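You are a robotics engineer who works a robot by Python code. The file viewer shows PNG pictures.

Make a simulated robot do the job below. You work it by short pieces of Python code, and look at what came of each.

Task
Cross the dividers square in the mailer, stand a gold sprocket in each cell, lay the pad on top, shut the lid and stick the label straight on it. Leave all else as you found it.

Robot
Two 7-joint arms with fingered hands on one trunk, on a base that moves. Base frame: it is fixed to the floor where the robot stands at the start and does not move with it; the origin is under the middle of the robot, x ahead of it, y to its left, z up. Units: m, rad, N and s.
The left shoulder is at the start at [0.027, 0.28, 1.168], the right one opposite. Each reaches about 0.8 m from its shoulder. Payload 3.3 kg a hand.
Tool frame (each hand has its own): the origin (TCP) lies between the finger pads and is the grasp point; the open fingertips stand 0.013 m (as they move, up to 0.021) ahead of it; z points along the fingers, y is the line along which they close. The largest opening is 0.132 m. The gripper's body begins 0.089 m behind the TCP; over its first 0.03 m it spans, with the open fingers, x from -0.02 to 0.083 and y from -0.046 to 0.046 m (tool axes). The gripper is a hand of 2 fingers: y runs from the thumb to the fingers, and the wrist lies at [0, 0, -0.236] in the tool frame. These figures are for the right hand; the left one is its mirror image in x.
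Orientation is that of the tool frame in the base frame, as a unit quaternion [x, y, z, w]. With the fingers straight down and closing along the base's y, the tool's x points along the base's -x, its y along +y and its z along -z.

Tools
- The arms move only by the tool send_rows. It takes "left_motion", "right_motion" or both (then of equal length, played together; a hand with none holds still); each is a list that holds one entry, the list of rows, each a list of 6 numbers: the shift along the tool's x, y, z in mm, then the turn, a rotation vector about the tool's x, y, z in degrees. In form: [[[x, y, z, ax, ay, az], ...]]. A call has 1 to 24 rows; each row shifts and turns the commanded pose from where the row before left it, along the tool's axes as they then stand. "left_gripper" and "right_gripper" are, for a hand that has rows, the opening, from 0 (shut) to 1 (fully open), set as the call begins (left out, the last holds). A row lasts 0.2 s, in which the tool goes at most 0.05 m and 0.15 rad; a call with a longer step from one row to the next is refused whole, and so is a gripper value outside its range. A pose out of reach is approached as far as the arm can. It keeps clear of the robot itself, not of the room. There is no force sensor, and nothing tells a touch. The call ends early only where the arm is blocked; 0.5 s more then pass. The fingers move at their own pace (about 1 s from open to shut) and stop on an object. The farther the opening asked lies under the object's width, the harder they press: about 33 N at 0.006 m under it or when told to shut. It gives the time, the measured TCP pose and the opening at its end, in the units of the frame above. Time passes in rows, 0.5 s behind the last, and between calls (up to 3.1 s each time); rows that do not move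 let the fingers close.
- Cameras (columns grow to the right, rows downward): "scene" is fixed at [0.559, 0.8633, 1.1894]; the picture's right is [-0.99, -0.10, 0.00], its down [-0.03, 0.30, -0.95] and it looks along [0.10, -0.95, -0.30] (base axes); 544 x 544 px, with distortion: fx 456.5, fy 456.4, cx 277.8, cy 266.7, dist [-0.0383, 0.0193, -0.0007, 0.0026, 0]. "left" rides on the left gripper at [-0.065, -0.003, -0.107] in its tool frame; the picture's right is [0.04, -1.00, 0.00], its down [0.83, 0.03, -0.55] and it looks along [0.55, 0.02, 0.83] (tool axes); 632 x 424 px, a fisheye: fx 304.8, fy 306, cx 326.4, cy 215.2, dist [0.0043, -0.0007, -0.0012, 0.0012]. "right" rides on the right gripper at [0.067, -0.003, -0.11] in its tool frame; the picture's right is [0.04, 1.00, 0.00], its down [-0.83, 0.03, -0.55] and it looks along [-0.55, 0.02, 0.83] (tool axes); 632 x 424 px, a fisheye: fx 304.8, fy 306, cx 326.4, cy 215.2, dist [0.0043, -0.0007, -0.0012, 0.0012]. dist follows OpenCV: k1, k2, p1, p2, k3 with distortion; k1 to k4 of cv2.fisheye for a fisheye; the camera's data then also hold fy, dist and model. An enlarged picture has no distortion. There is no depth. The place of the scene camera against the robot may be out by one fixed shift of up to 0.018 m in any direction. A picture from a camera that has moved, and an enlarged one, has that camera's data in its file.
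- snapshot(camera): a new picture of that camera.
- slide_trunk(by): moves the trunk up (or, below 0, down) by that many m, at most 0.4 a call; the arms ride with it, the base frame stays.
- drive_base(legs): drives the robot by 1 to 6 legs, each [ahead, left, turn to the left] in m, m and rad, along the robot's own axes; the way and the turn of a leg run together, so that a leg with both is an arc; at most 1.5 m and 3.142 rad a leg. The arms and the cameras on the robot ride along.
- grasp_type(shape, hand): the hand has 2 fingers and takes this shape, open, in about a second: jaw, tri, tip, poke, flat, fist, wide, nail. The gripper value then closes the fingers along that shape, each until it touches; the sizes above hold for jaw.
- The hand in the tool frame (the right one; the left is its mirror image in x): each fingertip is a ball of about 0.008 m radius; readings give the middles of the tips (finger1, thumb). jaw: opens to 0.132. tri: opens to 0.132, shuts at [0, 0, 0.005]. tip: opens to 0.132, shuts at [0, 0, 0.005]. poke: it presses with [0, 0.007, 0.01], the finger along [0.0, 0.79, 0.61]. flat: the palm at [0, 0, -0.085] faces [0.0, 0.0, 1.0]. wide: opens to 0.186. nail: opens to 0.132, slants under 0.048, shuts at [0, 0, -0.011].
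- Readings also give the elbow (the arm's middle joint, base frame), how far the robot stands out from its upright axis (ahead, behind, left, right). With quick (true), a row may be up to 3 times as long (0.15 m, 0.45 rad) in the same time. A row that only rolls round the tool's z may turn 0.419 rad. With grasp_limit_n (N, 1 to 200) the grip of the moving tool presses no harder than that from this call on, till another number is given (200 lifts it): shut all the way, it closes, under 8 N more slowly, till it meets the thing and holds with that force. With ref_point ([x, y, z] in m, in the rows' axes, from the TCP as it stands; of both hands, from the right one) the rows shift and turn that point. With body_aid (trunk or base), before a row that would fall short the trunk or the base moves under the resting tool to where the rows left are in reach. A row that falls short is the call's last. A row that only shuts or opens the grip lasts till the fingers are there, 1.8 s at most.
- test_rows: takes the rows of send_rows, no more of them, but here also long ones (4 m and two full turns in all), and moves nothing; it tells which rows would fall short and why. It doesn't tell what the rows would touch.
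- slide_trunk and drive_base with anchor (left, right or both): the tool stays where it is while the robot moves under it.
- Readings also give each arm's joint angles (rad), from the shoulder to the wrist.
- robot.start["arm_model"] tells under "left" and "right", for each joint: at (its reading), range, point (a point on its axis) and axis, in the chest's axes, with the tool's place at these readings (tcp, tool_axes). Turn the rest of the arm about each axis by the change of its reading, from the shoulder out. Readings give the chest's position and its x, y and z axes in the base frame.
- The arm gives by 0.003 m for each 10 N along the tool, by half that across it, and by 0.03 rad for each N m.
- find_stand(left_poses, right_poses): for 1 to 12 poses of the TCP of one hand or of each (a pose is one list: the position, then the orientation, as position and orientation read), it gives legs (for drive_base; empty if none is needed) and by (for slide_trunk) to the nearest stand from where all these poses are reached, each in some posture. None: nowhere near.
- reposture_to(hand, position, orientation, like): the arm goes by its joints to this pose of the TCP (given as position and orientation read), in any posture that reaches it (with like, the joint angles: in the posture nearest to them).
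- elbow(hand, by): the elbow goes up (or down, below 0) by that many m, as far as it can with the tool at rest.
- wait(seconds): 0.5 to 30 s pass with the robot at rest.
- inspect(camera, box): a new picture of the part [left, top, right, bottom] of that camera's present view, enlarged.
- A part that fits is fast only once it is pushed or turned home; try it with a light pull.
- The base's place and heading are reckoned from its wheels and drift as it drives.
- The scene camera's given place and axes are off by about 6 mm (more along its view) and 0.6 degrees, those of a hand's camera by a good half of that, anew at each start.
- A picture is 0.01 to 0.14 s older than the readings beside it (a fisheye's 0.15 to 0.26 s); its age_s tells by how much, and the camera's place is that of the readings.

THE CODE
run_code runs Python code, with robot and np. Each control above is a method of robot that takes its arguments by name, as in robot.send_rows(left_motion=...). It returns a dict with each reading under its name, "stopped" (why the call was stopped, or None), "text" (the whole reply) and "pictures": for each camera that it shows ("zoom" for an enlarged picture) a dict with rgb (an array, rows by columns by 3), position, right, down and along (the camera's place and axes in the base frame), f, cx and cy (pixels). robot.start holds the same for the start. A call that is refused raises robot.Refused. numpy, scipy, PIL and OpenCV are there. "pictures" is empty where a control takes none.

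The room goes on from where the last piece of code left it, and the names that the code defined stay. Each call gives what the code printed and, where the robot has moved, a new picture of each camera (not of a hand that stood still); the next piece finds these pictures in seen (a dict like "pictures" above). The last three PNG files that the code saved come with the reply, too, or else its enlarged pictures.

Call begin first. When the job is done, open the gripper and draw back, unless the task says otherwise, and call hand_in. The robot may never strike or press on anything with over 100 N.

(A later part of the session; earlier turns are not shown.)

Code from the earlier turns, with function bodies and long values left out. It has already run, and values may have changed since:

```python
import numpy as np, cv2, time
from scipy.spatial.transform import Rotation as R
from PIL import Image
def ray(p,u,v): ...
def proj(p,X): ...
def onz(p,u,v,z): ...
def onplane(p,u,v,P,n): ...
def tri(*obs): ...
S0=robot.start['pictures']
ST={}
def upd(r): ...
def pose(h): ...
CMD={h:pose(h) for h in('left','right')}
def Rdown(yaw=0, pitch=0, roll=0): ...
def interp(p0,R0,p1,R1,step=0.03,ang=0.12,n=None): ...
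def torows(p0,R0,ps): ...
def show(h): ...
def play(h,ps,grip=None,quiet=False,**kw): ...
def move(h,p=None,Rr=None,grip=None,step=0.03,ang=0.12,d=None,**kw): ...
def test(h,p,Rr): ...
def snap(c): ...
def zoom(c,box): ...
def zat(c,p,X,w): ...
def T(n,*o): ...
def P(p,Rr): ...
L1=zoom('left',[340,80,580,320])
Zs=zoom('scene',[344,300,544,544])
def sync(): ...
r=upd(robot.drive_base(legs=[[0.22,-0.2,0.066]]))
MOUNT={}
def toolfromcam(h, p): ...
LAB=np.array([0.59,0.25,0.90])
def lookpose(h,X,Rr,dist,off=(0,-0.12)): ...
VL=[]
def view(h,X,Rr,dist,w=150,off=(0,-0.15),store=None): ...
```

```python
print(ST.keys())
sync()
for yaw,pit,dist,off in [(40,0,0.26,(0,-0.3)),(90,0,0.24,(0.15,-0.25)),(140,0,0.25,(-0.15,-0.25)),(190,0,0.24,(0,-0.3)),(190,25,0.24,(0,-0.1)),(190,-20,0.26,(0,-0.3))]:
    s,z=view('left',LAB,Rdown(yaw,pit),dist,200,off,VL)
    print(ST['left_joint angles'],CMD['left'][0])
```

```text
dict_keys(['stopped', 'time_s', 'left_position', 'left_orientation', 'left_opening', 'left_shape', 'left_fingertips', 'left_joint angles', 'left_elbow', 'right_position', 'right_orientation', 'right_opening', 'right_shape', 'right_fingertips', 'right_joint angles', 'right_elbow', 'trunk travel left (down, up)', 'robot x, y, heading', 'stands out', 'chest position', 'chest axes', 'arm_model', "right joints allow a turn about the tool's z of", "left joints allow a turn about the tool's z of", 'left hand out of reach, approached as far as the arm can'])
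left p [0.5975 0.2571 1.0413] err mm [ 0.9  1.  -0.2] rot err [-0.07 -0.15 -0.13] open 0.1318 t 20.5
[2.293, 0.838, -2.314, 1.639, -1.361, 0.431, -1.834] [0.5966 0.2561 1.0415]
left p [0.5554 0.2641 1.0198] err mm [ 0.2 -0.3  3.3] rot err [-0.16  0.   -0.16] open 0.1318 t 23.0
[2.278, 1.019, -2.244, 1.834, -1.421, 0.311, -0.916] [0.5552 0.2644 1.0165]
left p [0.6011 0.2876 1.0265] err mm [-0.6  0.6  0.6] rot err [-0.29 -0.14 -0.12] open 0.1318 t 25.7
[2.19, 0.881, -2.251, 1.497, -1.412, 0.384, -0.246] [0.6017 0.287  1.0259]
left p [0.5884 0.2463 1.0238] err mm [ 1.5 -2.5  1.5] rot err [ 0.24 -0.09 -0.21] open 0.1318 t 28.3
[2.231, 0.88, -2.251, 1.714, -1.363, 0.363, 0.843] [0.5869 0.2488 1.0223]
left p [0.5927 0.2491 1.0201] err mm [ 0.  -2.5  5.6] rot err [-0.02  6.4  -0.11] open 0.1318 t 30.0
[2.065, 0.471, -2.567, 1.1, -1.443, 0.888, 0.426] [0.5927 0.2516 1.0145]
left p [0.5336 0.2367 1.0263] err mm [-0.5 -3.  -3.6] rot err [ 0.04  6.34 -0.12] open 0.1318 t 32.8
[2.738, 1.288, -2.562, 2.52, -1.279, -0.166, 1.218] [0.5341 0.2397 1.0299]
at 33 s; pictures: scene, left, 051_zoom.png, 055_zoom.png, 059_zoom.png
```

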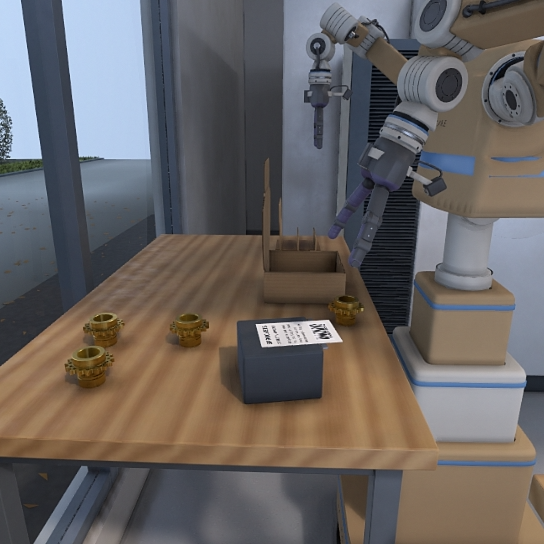

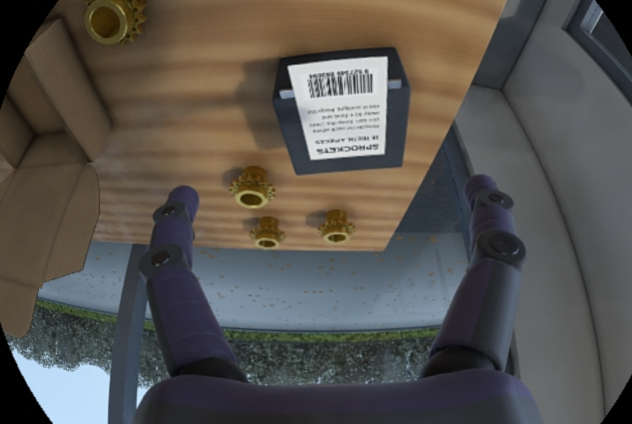

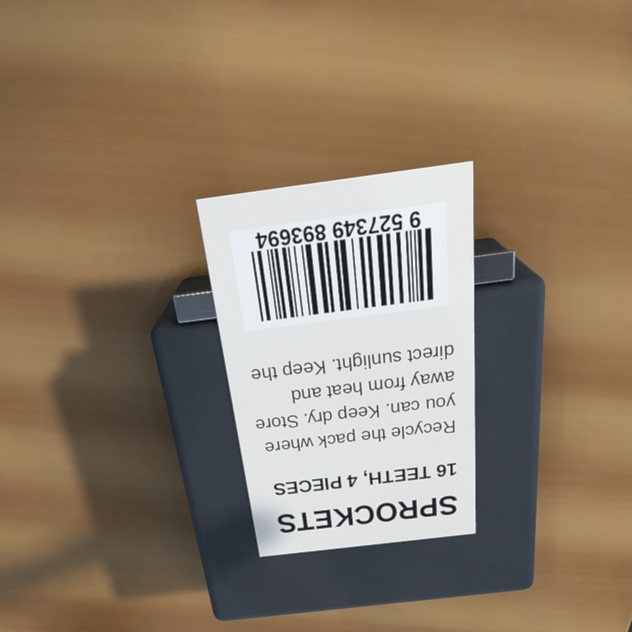

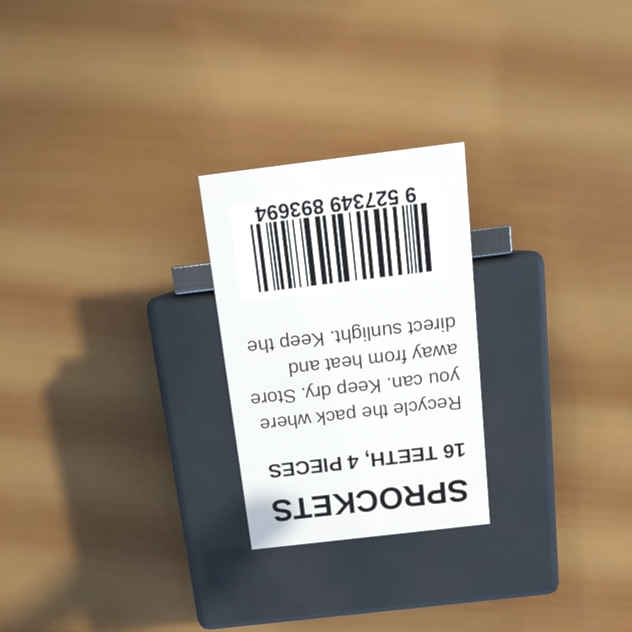

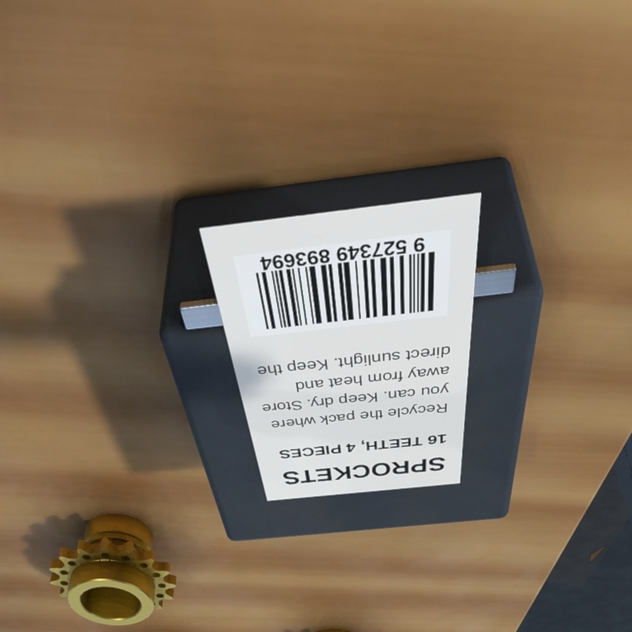

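```python
from scipy.optimize import least_squares
from scipy.ndimage import map_coordinates
def refine_line(gray,a,b,w=5,n=30,lo=0.1,hi=0.9,sign=0):
    a=np.array(a,float);b=np.array(b,float);t=(b-a)/np.linalg.norm(b-a);nn=np.array([-t[1],t[0]])
    pts=[];s=np.arange(-w,w+0.01,0.25)
    for f in np.linspace(lo,hi,n):
        c=a+(b-a)*f
        v=np.mean([map_coordinates(gray,[c[1]+s*nn[1]+k*t[1],c[0]+s*nn[0]+k*t[0]],order=1,mode='nearest') for k in(-2,-1,0,1,2)],0)
        g=np.gradient(cv2.GaussianBlur(v[None],(0,0),3)[0]);g=np.abs(g) if sign==0 else g*sign
        i=np.argmax(g);lo_,hi_=max(0,i-5),min(len(s),i+6);ww=np.clip(g[lo_:hi_]-0.5*g[i],0,None)
        if ww.sum()>0: pts.append(c+nn*(s[lo_:hi_]@ww/ww.sum()))
    pts=np.array(pts);vx,vy,x0,y0=cv2.fitLine(pts.astype(np.float32),cv2.DIST_HUBER,0,0.01,0.01).ravel()
    return np.cross([x0,y0,1],[x0+vx*100,y0+vy*100,1]).astype(float)
def quad(z,thr=150):
    g=z['rgb'].min(2).astype(np.float32);m=(g>thr).astype(np.uint8)
    m=cv2.morphologyEx(m,cv2.MORPH_OPEN,np.ones((5,5),np.uint8))
    cs,_=cv2.findContours(m,cv2.RETR_EXTERNAL,cv2.CHAIN_APPROX_NONE);c=cv2.convexHull(max(cs,key=cv2.contourArea))
    for e in np.arange(3,60,2):
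        q=cv2.approxPolyDP(c,float(e),True)[:,0]
        if len(q)==4:break
    ls=[refine_line(g,q[i],q[(i+1)%4],w=7) for i in range(4)]
    cs=[np.cross(ls[i-1],ls[i]) for i in range(4)]
    return np.array([c[:2]/c[2] for c in cs])
ref=np.array([[0.657,0.23,0.9],[0.639,0.307,0.9],[0.527,0.278,0.9],[0.546,0.203,0.9]])
OBS=[]
for s,z in VL:
    q=quad(z);W=np.array([onz(z,u,v,0.9) for u,v in q])
    idx=[int(np.argmin(np.linalg.norm(W-r_,axis=1))) for r_ in ref];q=q[idx]
    OBS.append(q);print(idx,np.round(q,1).ravel(), z['f'],z['cx'],z['cy'])
CAL={'left':np.zeros(6),'right':np.zeros(6)}
def corr(h,s,z=None,x=None):
    # s: plain picture of hand camera h (for its axes), z: picture to be corrected
    x=CAL[h] if x is None else x;z=s if z is None else z
    C=np.array([s['right'],s['down'],s['along']]).T
    dR=C@R.from_rotvec(x[3:]).as_matrix()@np.linalg.inv(C)
    o=dict(z);o['position']=np.array(z['position'])+C@x[:3]
    for k in('right','down','along'):o[k]=dR@np.array(z[k])
    return o
def res(x):
    X=x[6:].reshape(4,3);r=[]
    for (s,z),q in zip(VL,OBS):
        c=corr('left',s,z,x[:6])
        for j in range(4): r+=list((proj(c,X[j])-q[j])/z['f']*250)
    return np.r_[r,x[:3]/0.004*0.3,x[3:6]/0.007*0.3]
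o=least_squares(res,np.r_[np.zeros(6),ref.ravel()],x_scale=0.001)
print(o.x[:3]*1000,np.degrees(o.x[3:6]));X=o.x[6:].reshape(4,3);print(X,[np.linalg.norm(X[i]-X[i-1]) for i in range(4)])
print(np.round(o.fun[:-6].reshape(-1,8),2))
```

```text
[0, 3, 2, 1] [385.   77.2 105.1 153.  217.1 556.5 460.8 501.6] 854.3 310.1 616.2
[0, 3, 2, 1] [191.6 108.1  48.4 354.7 359.9 572.2 524.3 387.8] 851.6 324.4 622.7
[1, 0, 3, 2] [502.2 206.  262.9  86.5 146.6 445.1 345.2 521.4] 798.3 317.3 607.7
[1, 0, 3, 2] [500.1 398.2 481.6 139.   82.  268.7 158.7 490.7] 788.5 162.2 573.7
[2, 1, 0, 3] [469.9 526.1 602.4 353.2 278.5 130.3 173.4 357. ] 794.7 455.7 570.7
[2, 1, 0, 3] [259.2 556.5 475.3 533.  472.7 160.3 195.3 199. ] 797.0 306.7 611.4
[2, 1, 0, 3] [251.3 549.3 489.6 523.4 463.8 141.2 197.5 175.5] 852.1 303.6 474.0
[2, 1, 0, 3] [266.8 500.5 459.6 482.9 480.9 191.9 198.3 227.8] 779.4 306.9 642.6
[ -5.2722  -0.2296 -10.3506] [-0.4123  0.8925 -0.6415]
[[0.6588 0.2388 0.8977]
 [0.6384 0.3108 0.8974]
 [0.5299 0.2806 0.8958]
 [0.5504 0.2083 0.8961]] [np.float64(0.11257192654931991), np.float64(0.07479356050479392), np.float64(0.11254373702917882), np.float64(0.07515302486701599)]
[[-1.23  1.99 -1.11  2.1  -0.78  1.7  -1.15  1.46]
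 [ 1.49 -0.45  1.26 -0.26  1.15 -0.58  1.2  -0.42]
 [ 0.34 -0.89  0.24 -0.92 -0.12 -1.01 -0.06 -1.11]
 [ 1.32 -0.23  1.58 -0.43  0.49 -0.84  0.61 -0.52]
 [ 0.26 -0.62 -0.15 -0.49  0.54 -0.81  0.61 -0.75]
 [-0.29  0.07 -0.41 -0.43 -0.18 -1.   -0.38 -0.72]
 [-0.07  0.48 -0.32 -0.11 -0.31 -0.02 -0.28  0.13]
 [-1.    1.08 -1.47  1.04 -1.49  1.3  -0.77  1.19]]
at 33 s; pictures: none, as the robot has not moved
```

```python
def play(h,ps,grip=None,quiet=False,**kw):
    r=None
    for i in range(0,len(ps),24):
        ch=ps[i:i+24]
        a={h+'_motion':[torows(*CMD[h],ch)]}
        if grip is not None and i==0:a[h+'_gripper']=float(grip)
        r=upd(robot.send_rows(**a,**kw))
        CMD[h]=ch[-1]
        odd=[k for k in r if k not in KNOWN]
        if odd: print('NOTE',{k:r[k] for k in odd})
        if r.get('stopped') or any('reach' in k for k in odd):
            show(h);CMD[h]=pose(h);return r
    if not quiet: show(h)
    return r
KNOWN=set(k for k in ST if 'reach' not in k)|{'text','pictures'}
sync()
move('left',[0.55,0.12,1.06],Rdown(184))
for i in range(3): move('left')
FT={'left':[],'right':[]}
for g in(1.0,0.5,0.1):
    for h in('left','right'):
        play(h,[CMD[h]]*5,grip=g,quiet=True);robot.wait(seconds=0.5)
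        s=snap(h);FT[h].append((s,dict(ST)));print(h,g,ST[h+'_opening'],ST[h+'_fingertips'],ST[h+'_position'])
Image.fromarray(np.vstack([np.hstack([f[0]['rgb'][130:330,130:530] for f in FT[h]]) for h in FT])).save('ft.png')
zl=zoom('left',[270,140,390,260]);zr=zoom('right',[270,140,390,260])
Image.fromarray(np.hstack([zl['rgb'],zr['rgb']])).save('ft2.png')
```

```text
left p [0.5522 0.1216 1.0595] err mm [ 2.2  1.6 -0.5] rot err [0.34 0.13 0.1 ] open 0.1318 t 35.4
left p [0.5522 0.1217 1.0596] err mm [ 2.2  1.7 -0.4] rot err [0.34 0.24 0.1 ] open 0.1318 t 35.7
left p [0.5522 0.1217 1.0596] err mm [ 2.2  1.7 -0.4] rot err [0.34 0.24 0.1 ] open 0.1318 t 36.0
left p [0.5522 0.1217 1.0597] err mm [ 2.2  1.7 -0.3] rot err [0.34 0.24 0.1 ] open 0.1318 t 36.3
left 1.0 0.1318 [[-0.0002, 0.0743, 0.0057], [-0.0001, -0.075, 0.0048]] [0.5522, 0.1217, 1.0596]
right 1.0 0.1319 [[0.0005, 0.0739, 0.0044], [-0.0004, -0.0737, 0.0045]] [0.5869, -0.4188, 1.1408]
left 0.5 0.0657 [[0.0002, 0.0407, 0.005], [0.0004, -0.041, 0.0044]] [0.5522, 0.1217, 1.0596]
right 0.5 0.0664 [[-0.0001, 0.0417, 0.0046], [0.0003, -0.0416, 0.0048]] [0.587, -0.4188, 1.1408]
left 0.1 0.0112 [[-0.0001, 0.0142, 0.0057], [-0.0002, -0.0146, 0.0046]] [0.5522, 0.1217, 1.0596]
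right 0.1 0.0135 [[0.0001, 0.0139, 0.0044], [-0.0003, -0.0155, 0.0039]] [0.587, -0.4188, 1.1408]
at 52 s; pictures: scene, right, left, ft.png, ft2.png
```

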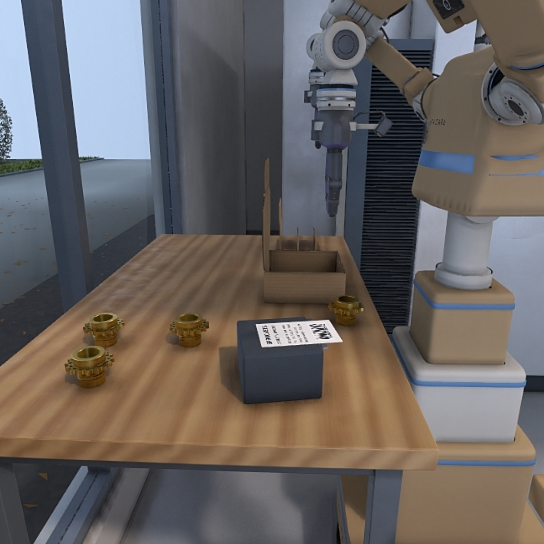

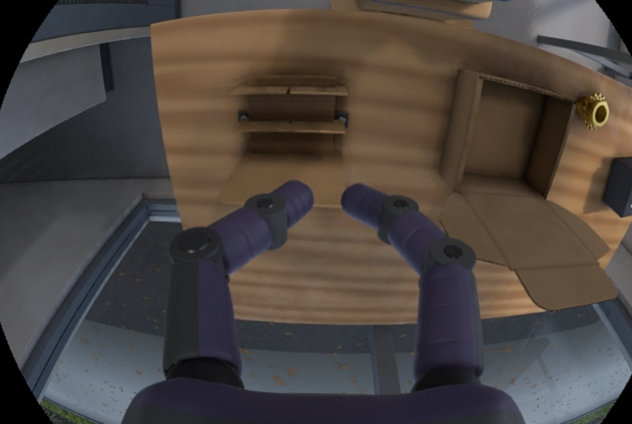

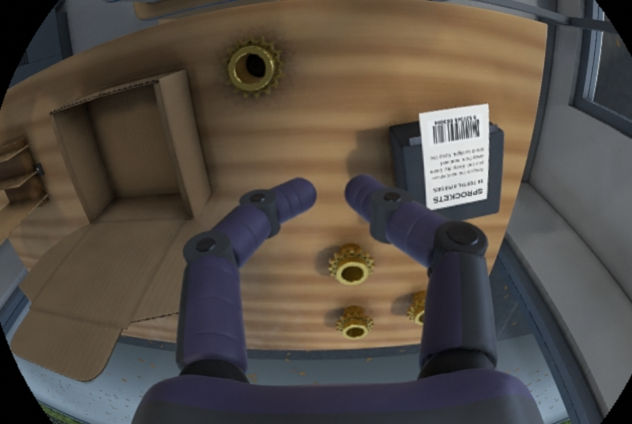

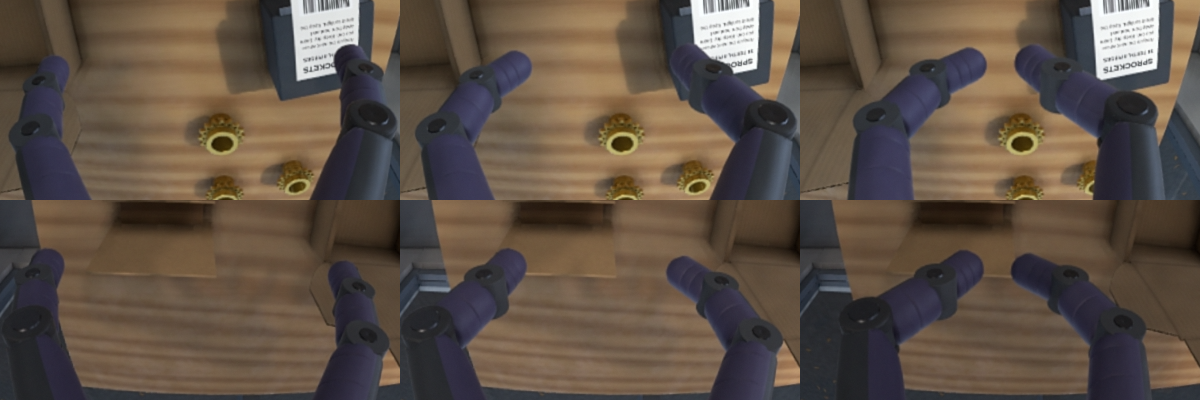

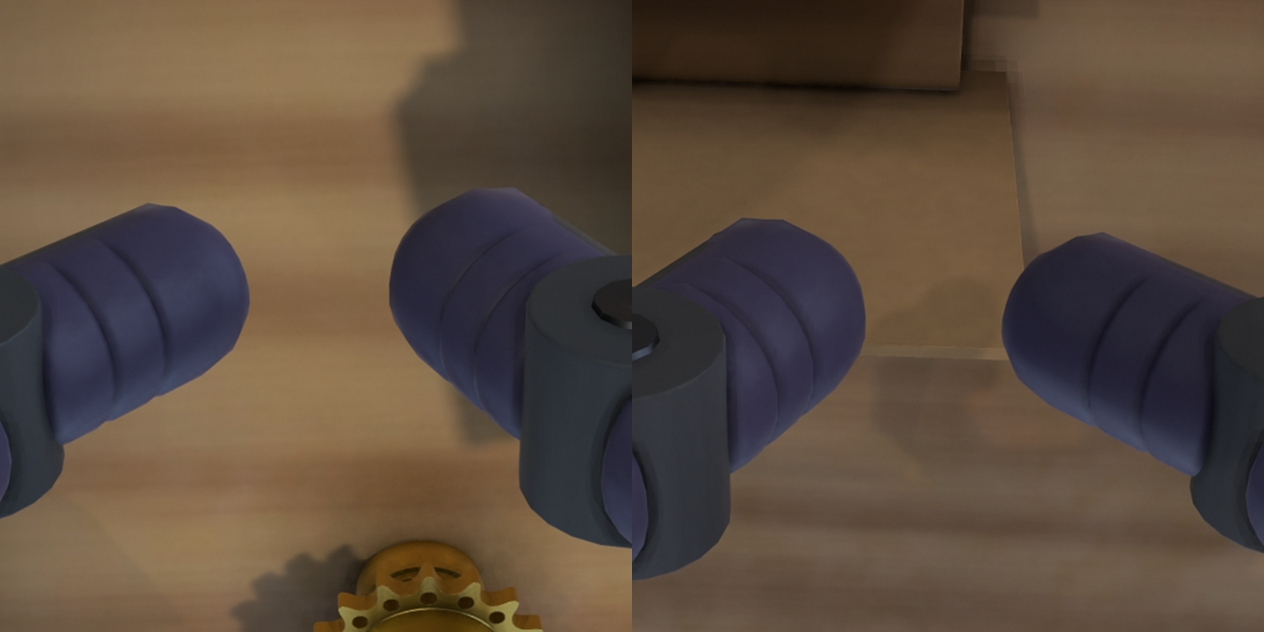

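```python
sl0,sr0=FT['left'][2][0],FT['right'][2][0]
ims=[];TZ={}
for h in('left','right'):
    play(h,[CMD[h]]*5,grip=0.8,quiet=True);robot.wait(seconds=0.5)
    s=snap(h);print(ST[h+'_opening'],ST[h+'_fingertips'])
    a=zoom(h,[150,140,260,250]);b=zoom(h,[400,140,510,250]);TZ[h]=(s,a,b,dict(ST))
    ims.append(np.hstack([a['rgb'],b['rgb']]))
Image.fromarray(ims[0]).save('a.png');Image.fromarray(ims[1]).save('b.png')
```

```text
0.1017 [[0.0, 0.0604, 0.0046], [0.0, -0.0608, 0.0052]]
0.1045 [[-0.0004, 0.0604, 0.0042], [-0.0004, -0.0609, 0.0051]]
at 57 s; pictures: scene, right, left, a.png, b.png
```

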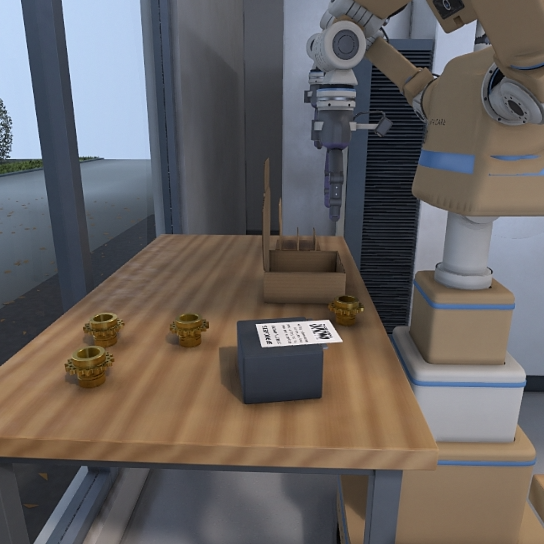

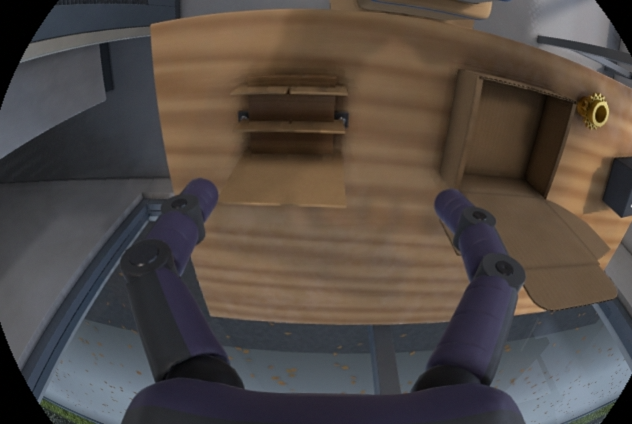

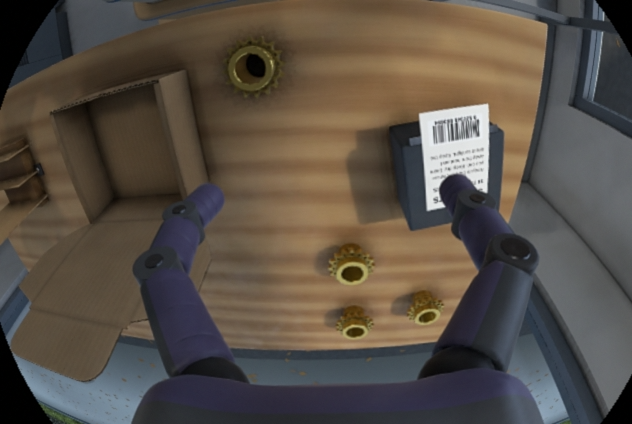

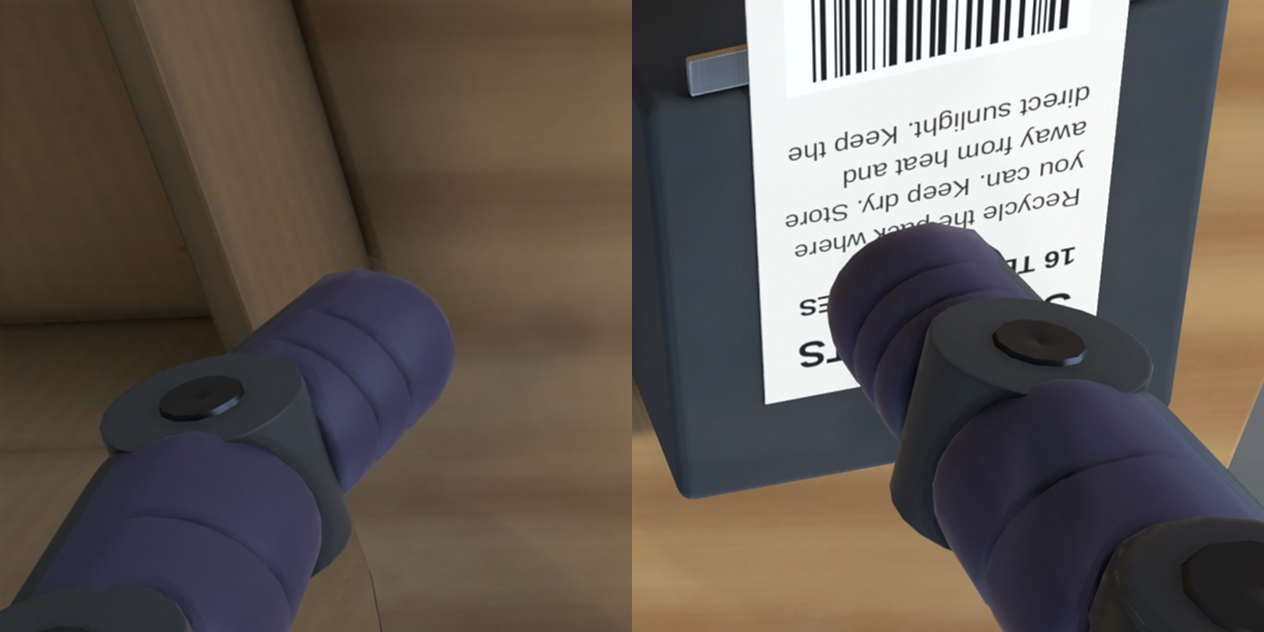

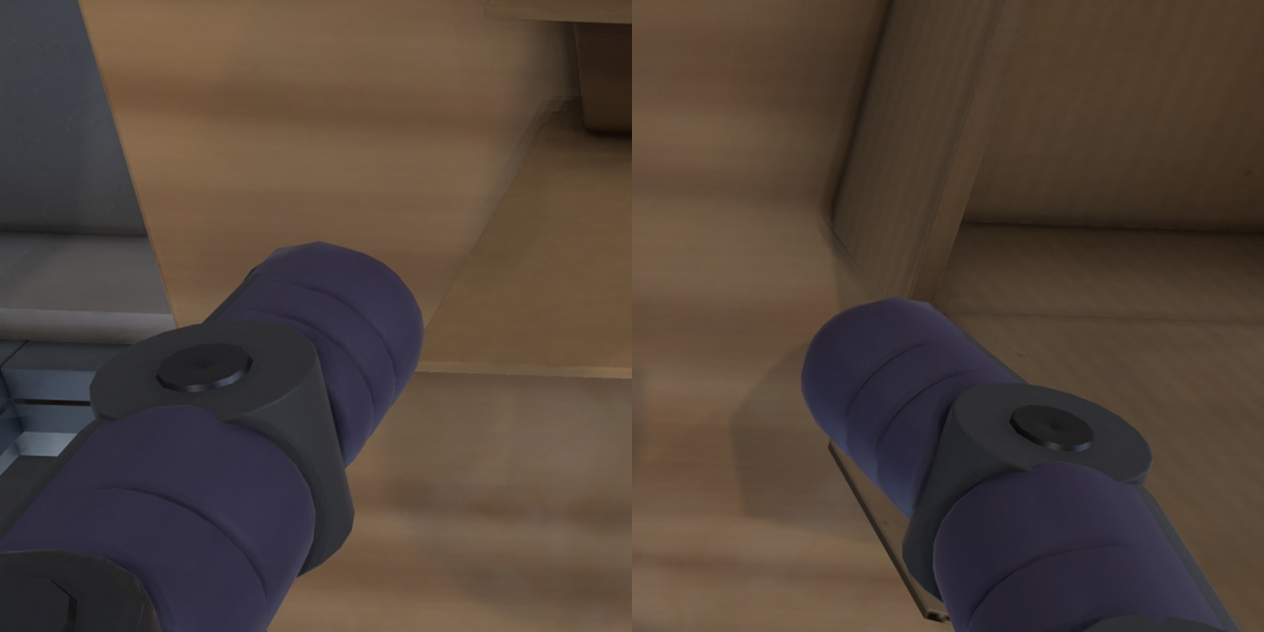

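```python
MLOG={'left':[],'right':[]}
def logm(h,p,st):
    C=R.from_matrix(np.array([p['right'],p['down'],p['along']]).T)
    Rt=R.from_quat(st[h+'_orientation']);t=np.array(st[h+'_position'])
    MLOG[h].append((Rt.inv().apply(p['position']-t),Rt.inv()*C))
def snap(c):
    r=robot.snapshot(camera=c);p=r['pictures'][c]
    if c!='scene':
        if c+'_position' in r: upd(r)
        logm(c,p,ST)
    return p
for h in MLOG:
    logm(h,S0[h],robot.start);logm(h,FT[h][0][0],FT[h][0][1]);logm(h,TZ[h][0],TZ[h][3])
    print([m[0] for m in MLOG[h]])
def view(h,X,Rr,dist,w=150,off=(0,-0.15),store=None,grip=None):
    p=lookpose(h,X,Rr,dist,off)
    move(h,p,Rr,grip=grip);upd(robot.wait(seconds=0.5))
    s=snap(h);z=zat(h,s,X,w)
    if store is not None: store.append((s,z))
    return s,z
VR=[]
RK=np.array([0.62,-0.46,0.87])
for yaw,pit in [(4,0),(94,0),(-86,0)]:
    print(lookpose('right',RK,Rdown(yaw,pit),0.29,(0,-0.3)))
    view('right',RK,Rdown(yaw,pit),0.29,220,(0,-0.3),VR,grip=1)
    print(ST['right_joint angles'])
```

```text
[array([-0.0657, -0.003 , -0.1075]), array([-0.0659, -0.0018, -0.1073]), array([-0.0659, -0.0018, -0.1073])]
[array([ 0.0675, -0.0039, -0.1095]), array([ 0.0685, -0.0024, -0.1092]), array([ 0.0687, -0.0024, -0.1092])]
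[ 0.6033 -0.4607  1.038 ]
right p [ 0.6049 -0.4627  1.0389] err mm [ 1.6 -2.   0.9] rot err [-0.23 -0.01  0.22] open 0.1321 t 59.2
[2.306, 0.689, -2.204, 2.044, -1.203, 0.414, 1.258]
[ 0.6207 -0.4767  1.038 ]
right p [ 0.6207 -0.4776  1.037 ] err mm [-0.  -0.9 -1. ] rot err [-0.18  0.48 -0.13] open 0.1321 t 63.5
[2.304, 0.682, -2.251, 1.957, -1.204, 0.428, -0.41]
[ 0.6193 -0.4433  1.038 ]
NOTE {'right hand out of reach, approached as far as the arm can': 'row 1 (row 1: joint 3, 7 at its end (1 is at the shoulder); short by 0.001 m and 0.105 rad)'}
right p [ 0.6183 -0.4475  1.0377] err mm [-1.  -4.2 -0.3] rot err [ 0.1  -0.4  20.51] open 0.1321 t 69.8
[2.468, 0.454, -2.553, 2.0, -0.822, 0.511, -3.009]
at 70 s; pictures: scene, right, 100_zoom.png, 104_zoom.png, 109_zoom.png
```

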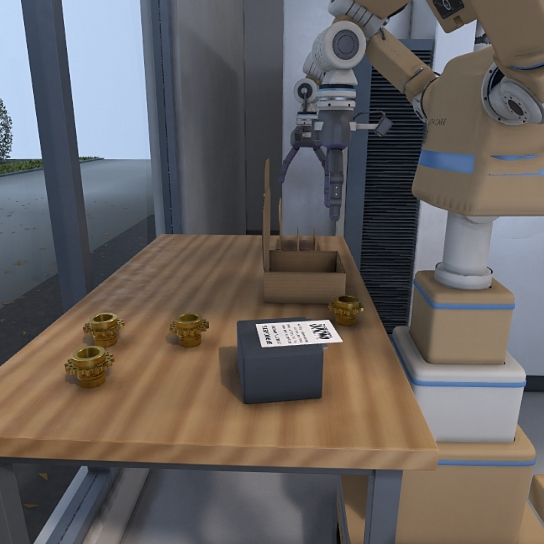

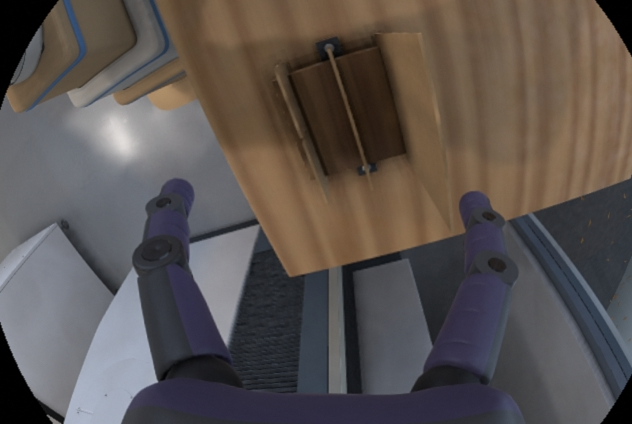

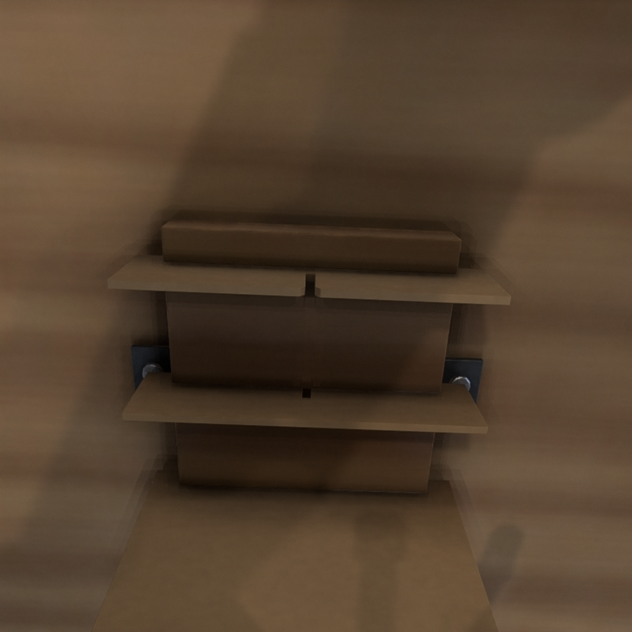

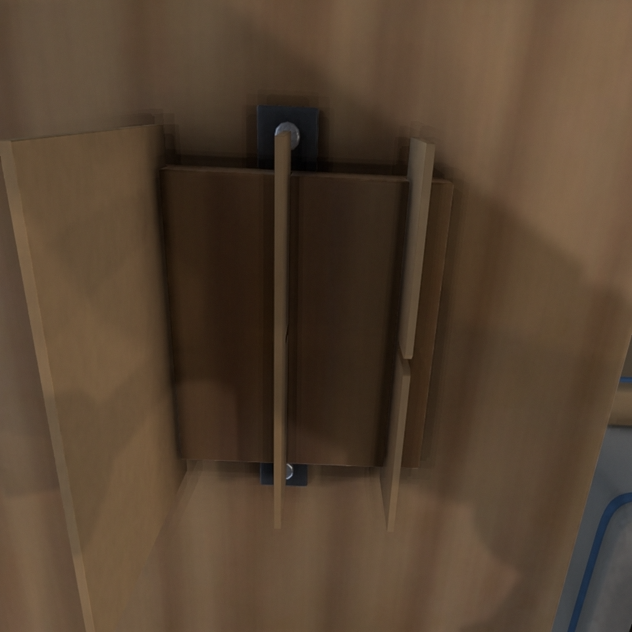

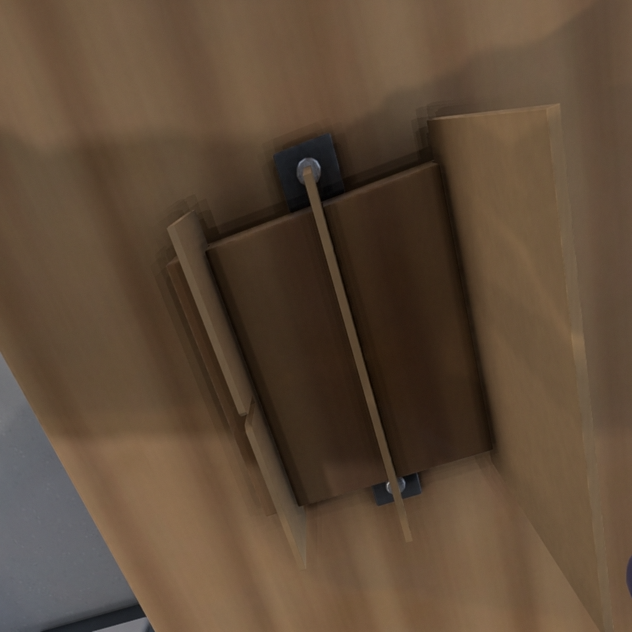

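```python
for h in MLOG:
    print(h,np.array([m[0] for m in MLOG[h]]));print(np.array([(MOUNT[h][1].inv()*m[1]).as_rotvec(degrees=True) for m in MLOG[h]]))
PK=[dict(d1R=(109,286),d1L=(510,300),d2R=(123,418),d2L=(487,429),sR=(151,372),sL=(461,384)),
    dict(d1R=(430,144),d1L=(391,530),d2R=(281,137),d2L=(277,528),sR=(287,135),sL=(285,471)),
    dict(d1L=(172,228),d1R=(303,568),d2L=(308,172),d2R=(408,541),sL=(308,170),sR=(396,486))]
FO={'left':[(sl0,zl,(249,298),(0,0.0062,0.005)),(sl0,zl,(390,288),(0,-0.0066,0.005)),(TZ['left'][0],TZ['left'][1],(454,350),(0,0.052,0.005)),(TZ['left'][0],TZ['left'][2],(196,305),(0,-0.0522,0.005))],
    'right':[(sr0,zr,(233,315),(0,-0.0066,0.005)),(sr0,zr,(370,326),(0,0.0062,0.005)),(TZ['right'][0],TZ['right'][1],(424,330),(0,-0.0522,0.005)),(TZ['right'][0],TZ['right'][2],(170,378),(0,0.052,0.005))]}
MOUNT['left']=(np.array([-0.0655,-0.0027,-0.1073]),R.concatenate([m[1] for m in MLOG['left']]).mean())
MOUNT['right']=(np.array([0.0673,-0.003,-0.1097]),R.concatenate([m[1] for m in MLOG['right']]).mean())
def BA(h,views,picks,sig=0.0003,vp=0.0007,vr=0.002,fit=True,verbose=True):
    names=sorted({k for p in picks for k in p})
    X0=[tri(*[(corr(h,s,z),*p[k]) for (s,z),p in zip(views,picks) if k in p])[0] for k in names]
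    n=len(views)
    def res(x):
        X=dict(zip(names,x[6+6*n:].reshape(-1,3)));r=[]
        for i,((s,z),p) in enumerate(zip(views,picks)):
            c=corr(h,s,z,x[:6]+x[6+6*i:12+6*i])
            for k in p: r+=list((proj(c,X[k])-p[k])/z['f']*0.25/sig)
        for s,z,uv,Xt in FO[h]:
            t,Rt=toolfromcam(h,s);r+=list((proj(corr(h,s,z,x[:6]),t+Rt.apply(Xt))-uv)/z['f']*0.14/np.array([0.0003,0.0006]))
        return np.r_[r,x[:3]/[0.004,0.004,0.008],x[3:6]/0.007,(x[6:6+6*n].reshape(-1,6)/[vp,vp,vp,vr,vr,vr]).ravel()]
    o=least_squares(res,np.r_[CAL[h],np.zeros(6*n),np.ravel(X0)],x_scale=0.001)
    sd=np.sqrt(np.diag(np.linalg.inv(o.jac.T@o.jac)))
    print(h,'mm',o.x[:3]*1000,'deg',np.degrees(o.x[3:6]),'sd',sd[:3]*1000,np.degrees(sd[3:6]),'cost',o.cost,len(o.fun)-len(o.x))
    V=o.x[6:6+6*n].reshape(-1,6);print(np.round(np.c_[V[:,:3]*1000,np.degrees(V[:,3:])],2))
    m=2*sum(len(p) for p in picks);print('finger res',o.fun[m:m+8])
    if fit:CAL[h]=o.x[:6]
    return dict(zip(names,o.x[6+6*n:].reshape(-1,3)))
LP=BA('left',VL,[{j:q[j] for j in range(4)} for q in OBS],sig=0.00015);print(LP)
RP=BA('right',VR,PK);print(RP)
```

```text
left [[-0.0657 -0.003  -0.1075]
 [-0.0659 -0.0018 -0.1073]
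 [-0.0659 -0.0018 -0.1073]]
[[ 0.      0.      0.    ]
 [-0.1093 -0.1409 -0.1385]
 [-0.1093 -0.1409 -0.1385]]
right [[ 0.0675 -0.0039 -0.1095]
 [ 0.0685 -0.0024 -0.1092]
 [ 0.0687 -0.0024 -0.1092]
 [ 0.0687 -0.0032 -0.1081]
 [ 0.0683 -0.0016 -0.1098]
 [ 0.0666 -0.0024 -0.109 ]]
[[ 0.      0.      0.    ]
 [ 0.0423 -0.1301 -0.0952]
 [ 0.0472 -0.1306 -0.102 ]
 [ 0.0013 -0.0413 -0.0253]
 [-0.0009 -0.1027  0.064 ]
 [ 0.0492 -0.0764  0.1094]]
left mm [ -2.0386   2.0406 -11.8281] deg [-0.0798 -0.0712  0.0962] sd [0.4715 0.4291 0.5628] [0.114  0.1727 0.224 ] cost 18.00251078526787 60
[[-0.63  0.93  0.3  -0.12 -0.06 -0.04]
 [ 0.95 -0.33 -0.06  0.02  0.07  0.08]
 [ 0.11 -0.45 -0.2   0.06  0.01  0.  ]
 [ 0.21 -0.43 -1.4   0.08  0.06  0.  ]
 [ 0.28 -0.46  1.15  0.03  0.05 -0.01]
 [-0.36 -0.35 -0.67  0.05 -0.02 -0.05]
 [ 0.12 -0.28 -0.52  0.04  0.01  0.02]
 [-0.82  0.34  1.16 -0.09 -0.11 -0.03]]
finger res [ 0.9078 -0.3448  0.6413  0.4097 -0.72   -0.1412 -0.7761  1.4235]
{0: array([0.6588, 0.2373, 0.8974]), 1: array([0.6397, 0.3103, 0.8975]), 2: array([0.5303, 0.2818, 0.8972]), 3: array([0.5493, 0.2087, 0.8972])}
right mm [ 0.1892 -0.3692 -8.257 ] deg [-0.0406 -0.1706 -0.3211] sd [0.5696 0.7995 0.5752] [0.3023 0.2107 0.272 ] cost 12.851814789974153 26
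[[-0.65 -0.13 -0.08 -0.05 -0.07  0.06]
 [-0.52 -0.02  0.64  0.04 -0.03  0.02]
 [-0.46  0.17 -0.55  0.   -0.03 -0.09]]
finger res [-0.5042  0.2746  0.5805 -0.5138  0.4573  0.5374  0.4739 -0.3413]
{'d1L': array([ 0.5832, -0.3951,  0.8805]), 'd1R': array([ 0.5943, -0.5413,  0.8799]), 'd2L': array([ 0.6332, -0.3906,  0.8802]), 'd2R': array([ 0.6432, -0.5377,  0.882 ]), 'sL': array([ 0.6327, -0.3925,  0.8262]), 'sR': array([ 0.6434, -0.5369,  0.826 ])}
at 70 s; pictures: none, as the robot has not moved
```

```python
def intool(h,s,u,v,x=0,z=None):
    t,Rt=toolfromcam(h,s);c=corr(h,s,z)
    P_=onplane(c,u,v,t+Rt.apply([x,0,0]),Rt.apply([1,0,0]));return Rt.inv().apply(P_-t)
for n_,u,v,x in [('thumb DIP cap',265,204,.01),('thumb PIP cap',194,241,.012),('thumb PIP outer',169,248,.012),('thumb prox outer',164,350,0),('thumb prox outer2',166,300,0),
   ('fing DIP cap',401,204,.009),('fing PIP cap',453,251,.011),('fing PIP outer',477,258,.011),('fing prox outer',482,355,0),('fing prox outer2',478,310,0)]:
    print(n_,intool('right',sr0,u,v,x))
c1=corr('right',*VR[1]);c2=corr('right',*VR[2])
ax=np.array([np.cos(.072),np.sin(.072),0]);ay=np.array([-ax[1],ax[0],0])
d2c=(RP['d2L']+RP['d2R'])/2;d1c=(RP['d1L']+RP['d1R'])/2
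for c,u,v,s_ in[(c1,5,142,-1),(c2,554,104,1),(c1,155,124,-1),(c2,431,118,1)]:
    X=onplane(c,u,v,d2c+ay*s_*0.073,ay);print(X,(X-d2c)@ax)
print(d1c,d2c,(d2c-d1c)@ax)
```

```text
thumb DIP cap [ 0.01   -0.0249 -0.0167]
thumb PIP cap [ 0.012  -0.044  -0.0441]
thumb PIP outer [ 0.012  -0.0515 -0.0485]
thumb prox outer [-0.     -0.0452 -0.0783]
thumb prox outer2 [-0.     -0.0516 -0.0602]
fing DIP cap [ 0.009   0.0299 -0.0108]
fing PIP cap [ 0.011   0.0417 -0.0428]
fing PIP outer [ 0.011   0.0497 -0.0464]
fing prox outer [ 0.      0.0447 -0.0769]
fing prox outer2 [ 0.      0.0493 -0.0598]
[ 0.7039 -0.5326  0.956 ] 0.06061144695979228
[ 0.689  -0.3873  0.9692] 0.05612681515093309
[ 0.7025 -0.5327  0.7878] 0.05915408412667738
[ 0.6834 -0.3877  0.828 ] 0.05051345399283738
[ 0.5888 -0.4682  0.8802] [ 0.6382 -0.4641  0.8811] 0.049636097049668114
at 70 s; pictures: none, as the robot has not moved
```

```python
BX=np.array([0.605,-0.135,0.87])
VB=[]
move('right',Rr=Rdown(170));move('right',[0.55,-0.42,1.05],Rdown(94))
move('left',[0.57,-0.13,1.04],Rdown(184),grip=1);upd(robot.wait(seconds=0.5))
s=snap('left');z=zat('left',s,BX,280);VB.append((s,z));print(ST['left_joint angles'])
move('left',[0.565,-0.10,1.04],Rdown(94));upd(robot.wait(seconds=0.5))
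s=snap('left');z=zat('left',s,BX,280);VB.append((s,z));print(ST['left_joint angles'])
```

```text
right p [ 0.6173 -0.4471  1.0364] err mm [-1.   0.4 -1.3] rot err [-0.1   0.12 -0.02] open 0.1321 t 73.3
right p [ 0.5487 -0.4209  1.0465] err mm [-1.3 -0.9 -3.5] rot err [ 0.17 -0.16 -0.05] open 0.1321 t 76.3
left p [ 0.5694 -0.1317  1.0419] err mm [-0.6 -1.7  1.9] rot err [0.11 0.12 0.1 ] open 0.1318 t 79.1
[2.199, -0.084, -1.958, 1.679, -1.063, 0.557, 1.787]
left p [ 0.5635 -0.1     1.0401] err mm [-1.5  0.   0.1] rot err [ 0.08 -0.08  0.51] open 0.1318 t 82.8
[2.354, -0.045, -2.168, 1.84, -0.771, 0.586, 0.314]
at 83 s; pictures: scene, right, left, 116_zoom.png, 120_zoom.png
```

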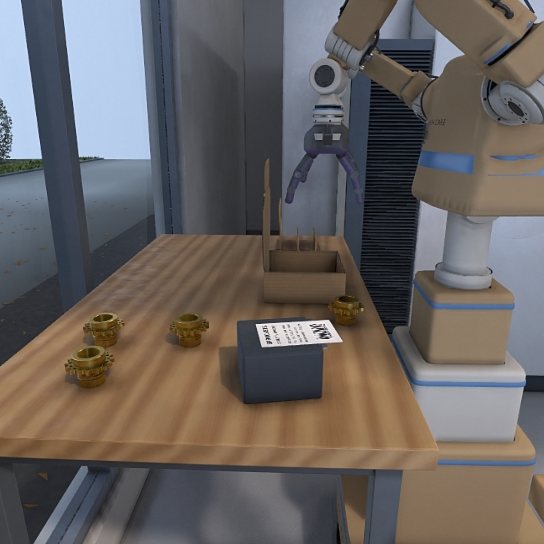

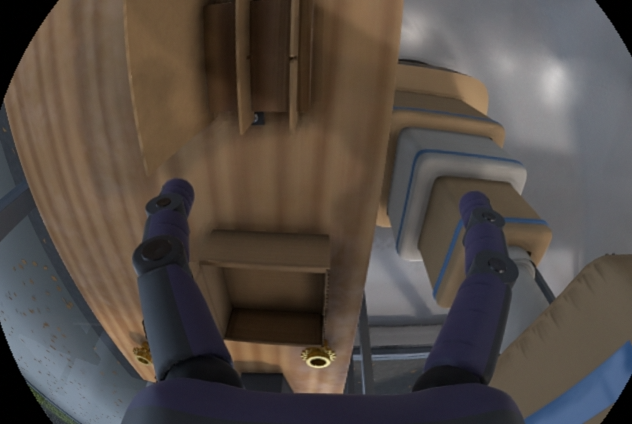

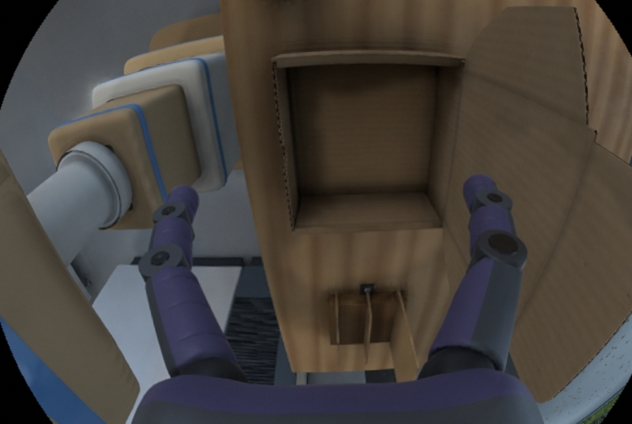

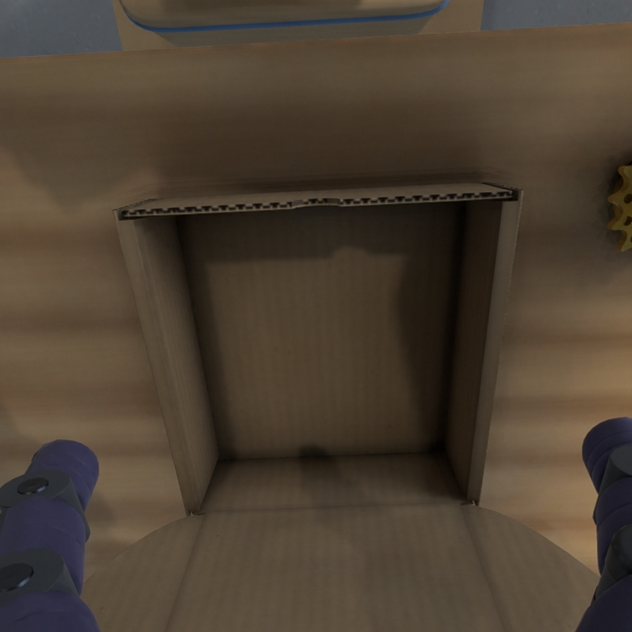

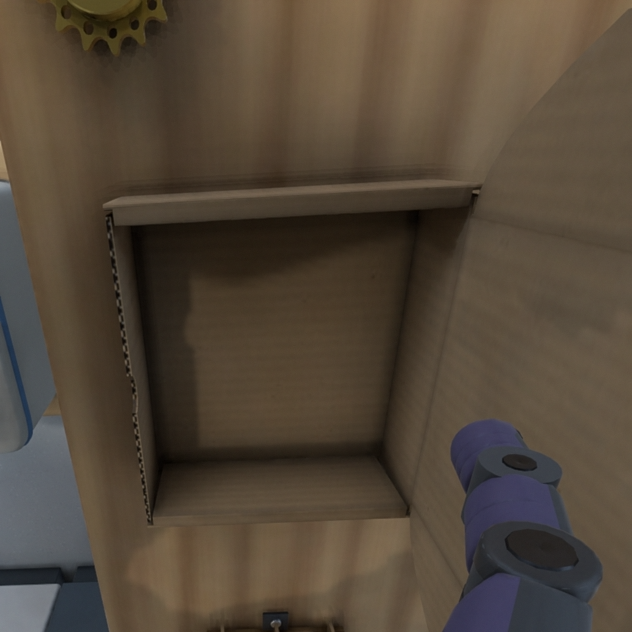

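```python
b0=corr('left',*VB[0]);b1=corr('left',*VB[1])
B={}
for k,p,q in [('oFR',(113,210),(148,527)),('oFL',(523,190),(103,206)),('iFL',(502,200),(115,225)),('iBL',(467,500),(471,206)),('oBR',(187,515),(408,517)),('oBL',(479,503),(480,186)),('fBR',(219,459),(379,455))]:
    B[k]=T(k,(b0,*p),(b1,*q))
zr_=np.mean([B[k][2] for k in B if k[0]!='f']);print(zr_)
for c,L in[(b0,dict(oFR=(113,210),oFL=(523,190),iFR=(134,219),iFL=(502,200),iBR=(201,512),iBL=(467,500),oBR=(187,515),oBL=(479,503))),(b1,dict(oFL=(103,206),iFL=(115,225),iBL=(471,206),oBL=(480,186),oFR=(148,527),oBR=(408,517)))]:
    W={k:onz(c,*L[k],zr_) for k in L}
    cen=(W['oFR']+W['oFL']+W['oBR']+W['oBL'])/4
    e=(W['oBL']-W['oFL']+W['oBR']-W['oFR']);f=(W['oFL']-W['oFR']+W['oBL']-W['oBR'])
    a1,a2=np.degrees(np.arctan2(e[1],e[0])),np.degrees(np.arctan2(-f[0],f[1]));print(cen,a1,a2)
    Rb=R.from_euler('z',(a1+a2)/2,degrees=True)
    print({k:np.round(Rb.inv().apply(W[k]-cen)[:2]*1000,1) for k in W})
```

```text
oFR [ 0.527  -0.2344  0.886 ] [0.4 0.4]
oFL [ 0.514  -0.0495  0.8902] [0.3 0.3]
iFL [ 0.5184 -0.0573  0.8875] [0.4 0.4]
iBL [ 0.6815 -0.0456  0.8893] [0.4 0.4]
oBR [ 0.6961 -0.2209  0.8891] [0.6 0.6]
oBL [ 0.683  -0.0378  0.8898] [0.2 0.2]
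fBR [ 0.6948 -0.2127  0.8209] [0.1 0.1]
0.8886309167547197
[ 0.6052 -0.1352  0.8886] 3.9117296004521904 4.037913216054807
{'oFR': array([-85.5, -92.3]), 'oFL': array([-85.2,  92.5]), 'iFR': array([-81.5, -83.7]), 'iFL': array([-81.6,  83.7]), 'iBR': array([ 83.8, -83.1]), 'iBL': array([82.3, 84.4]), 'oBR': array([ 85.7, -92.4]), 'oBL': array([85. , 92.2])}
[ 0.6053 -0.1353  0.8886] 4.00150491612078 4.006238196432858
{'oFL': array([-85.1,  91.7]), 'iFL': array([-80.7,  83.8]), 'iBL': array([82.9, 83.9]), 'oBL': array([85.1, 91.6]), 'oFR': array([-84.3, -91.7]), 'oBR': array([ 84.3, -91.6])}
at 83 s; pictures: none, as the robot has not moved
```

```python
BC=np.array([0.6052,-0.1352,0]);BY=4.0
def bx(x,y,z): return BC+R.from_euler('z',BY,degrees=True).apply([x,y,z])
def tob(X): return R.from_euler('z',-BY,degrees=True).apply(np.array(X)-BC)
move('left',bx(-0.02,0.16,1.02),Rdown(94,0),grip=0.6)
move('left',bx(0,0.17,0.95),Rdown(94,-20))
g1=d1c-ay*0.018
move('right',[g1[0],g1[1],1.0],Rdown(94.2),grip=0.17)
move('right',[g1[0],g1[1],0.905]);upd(robot.wait(seconds=0.5))
s=snap('right');z=zoom('right',[226,100,426,300])
def draw(h,s,z,pts,name='a.png',lines=()):
    c=corr(h,s,z) if h!='scene' else (z or s);im=np.ascontiguousarray(c['rgb']).copy()
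    for X in pts:
        u,v=proj(c,X)
        if np.isfinite(u) and abs(u)<5000 and abs(v)<5000: cv2.drawMarker(im,(int(round(u)),int(round(v))),(0,255,0),cv2.MARKER_CROSS,9,1)
    for a,b in lines:
        P_=np.array([proj(c,np.array(a)+(np.array(b)-a)*t) for t in np.linspace(0,1,15)])
        cv2.polylines(im,[np.round(P_*16).astype(np.int32)],False,(255,0,0),1,cv2.LINE_AA,4)
    if name: Image.fromarray(im).save(name)
    return im
t,Rt=toolfromcam('right',s)
draw('right',s,z,[RP['d1L'],RP['d1R'],d1c,g1,t+Rt.apply([0,0,0.005]),[t[0],t[1],0.8803]]);
```

```text
left p [0.5721 0.0248 1.0199] err mm [-2.   1.8 -0.1] rot err [ 0.   -0.    0.35] open 0.0723 t 84.7
left p [0.5913 0.0352 0.9488] err mm [-2.   0.8 -1.2] rot err [ 0.02 -0.21  0.14] open 0.0788 t 86.0
right p [ 0.5888 -0.4874  0.9983] err mm [-1.2 -1.2 -1.7] rot err [ 0.25 -0.07  0.07] open 0.067 t 87.3
right p [ 0.5873 -0.4895  0.9037] err mm [-2.7 -3.3 -1.3] rot err [ 0.08 -0.08  0.07] open 0.0228 t 88.6
at 89 s; pictures: scene, right, left, a.png
```

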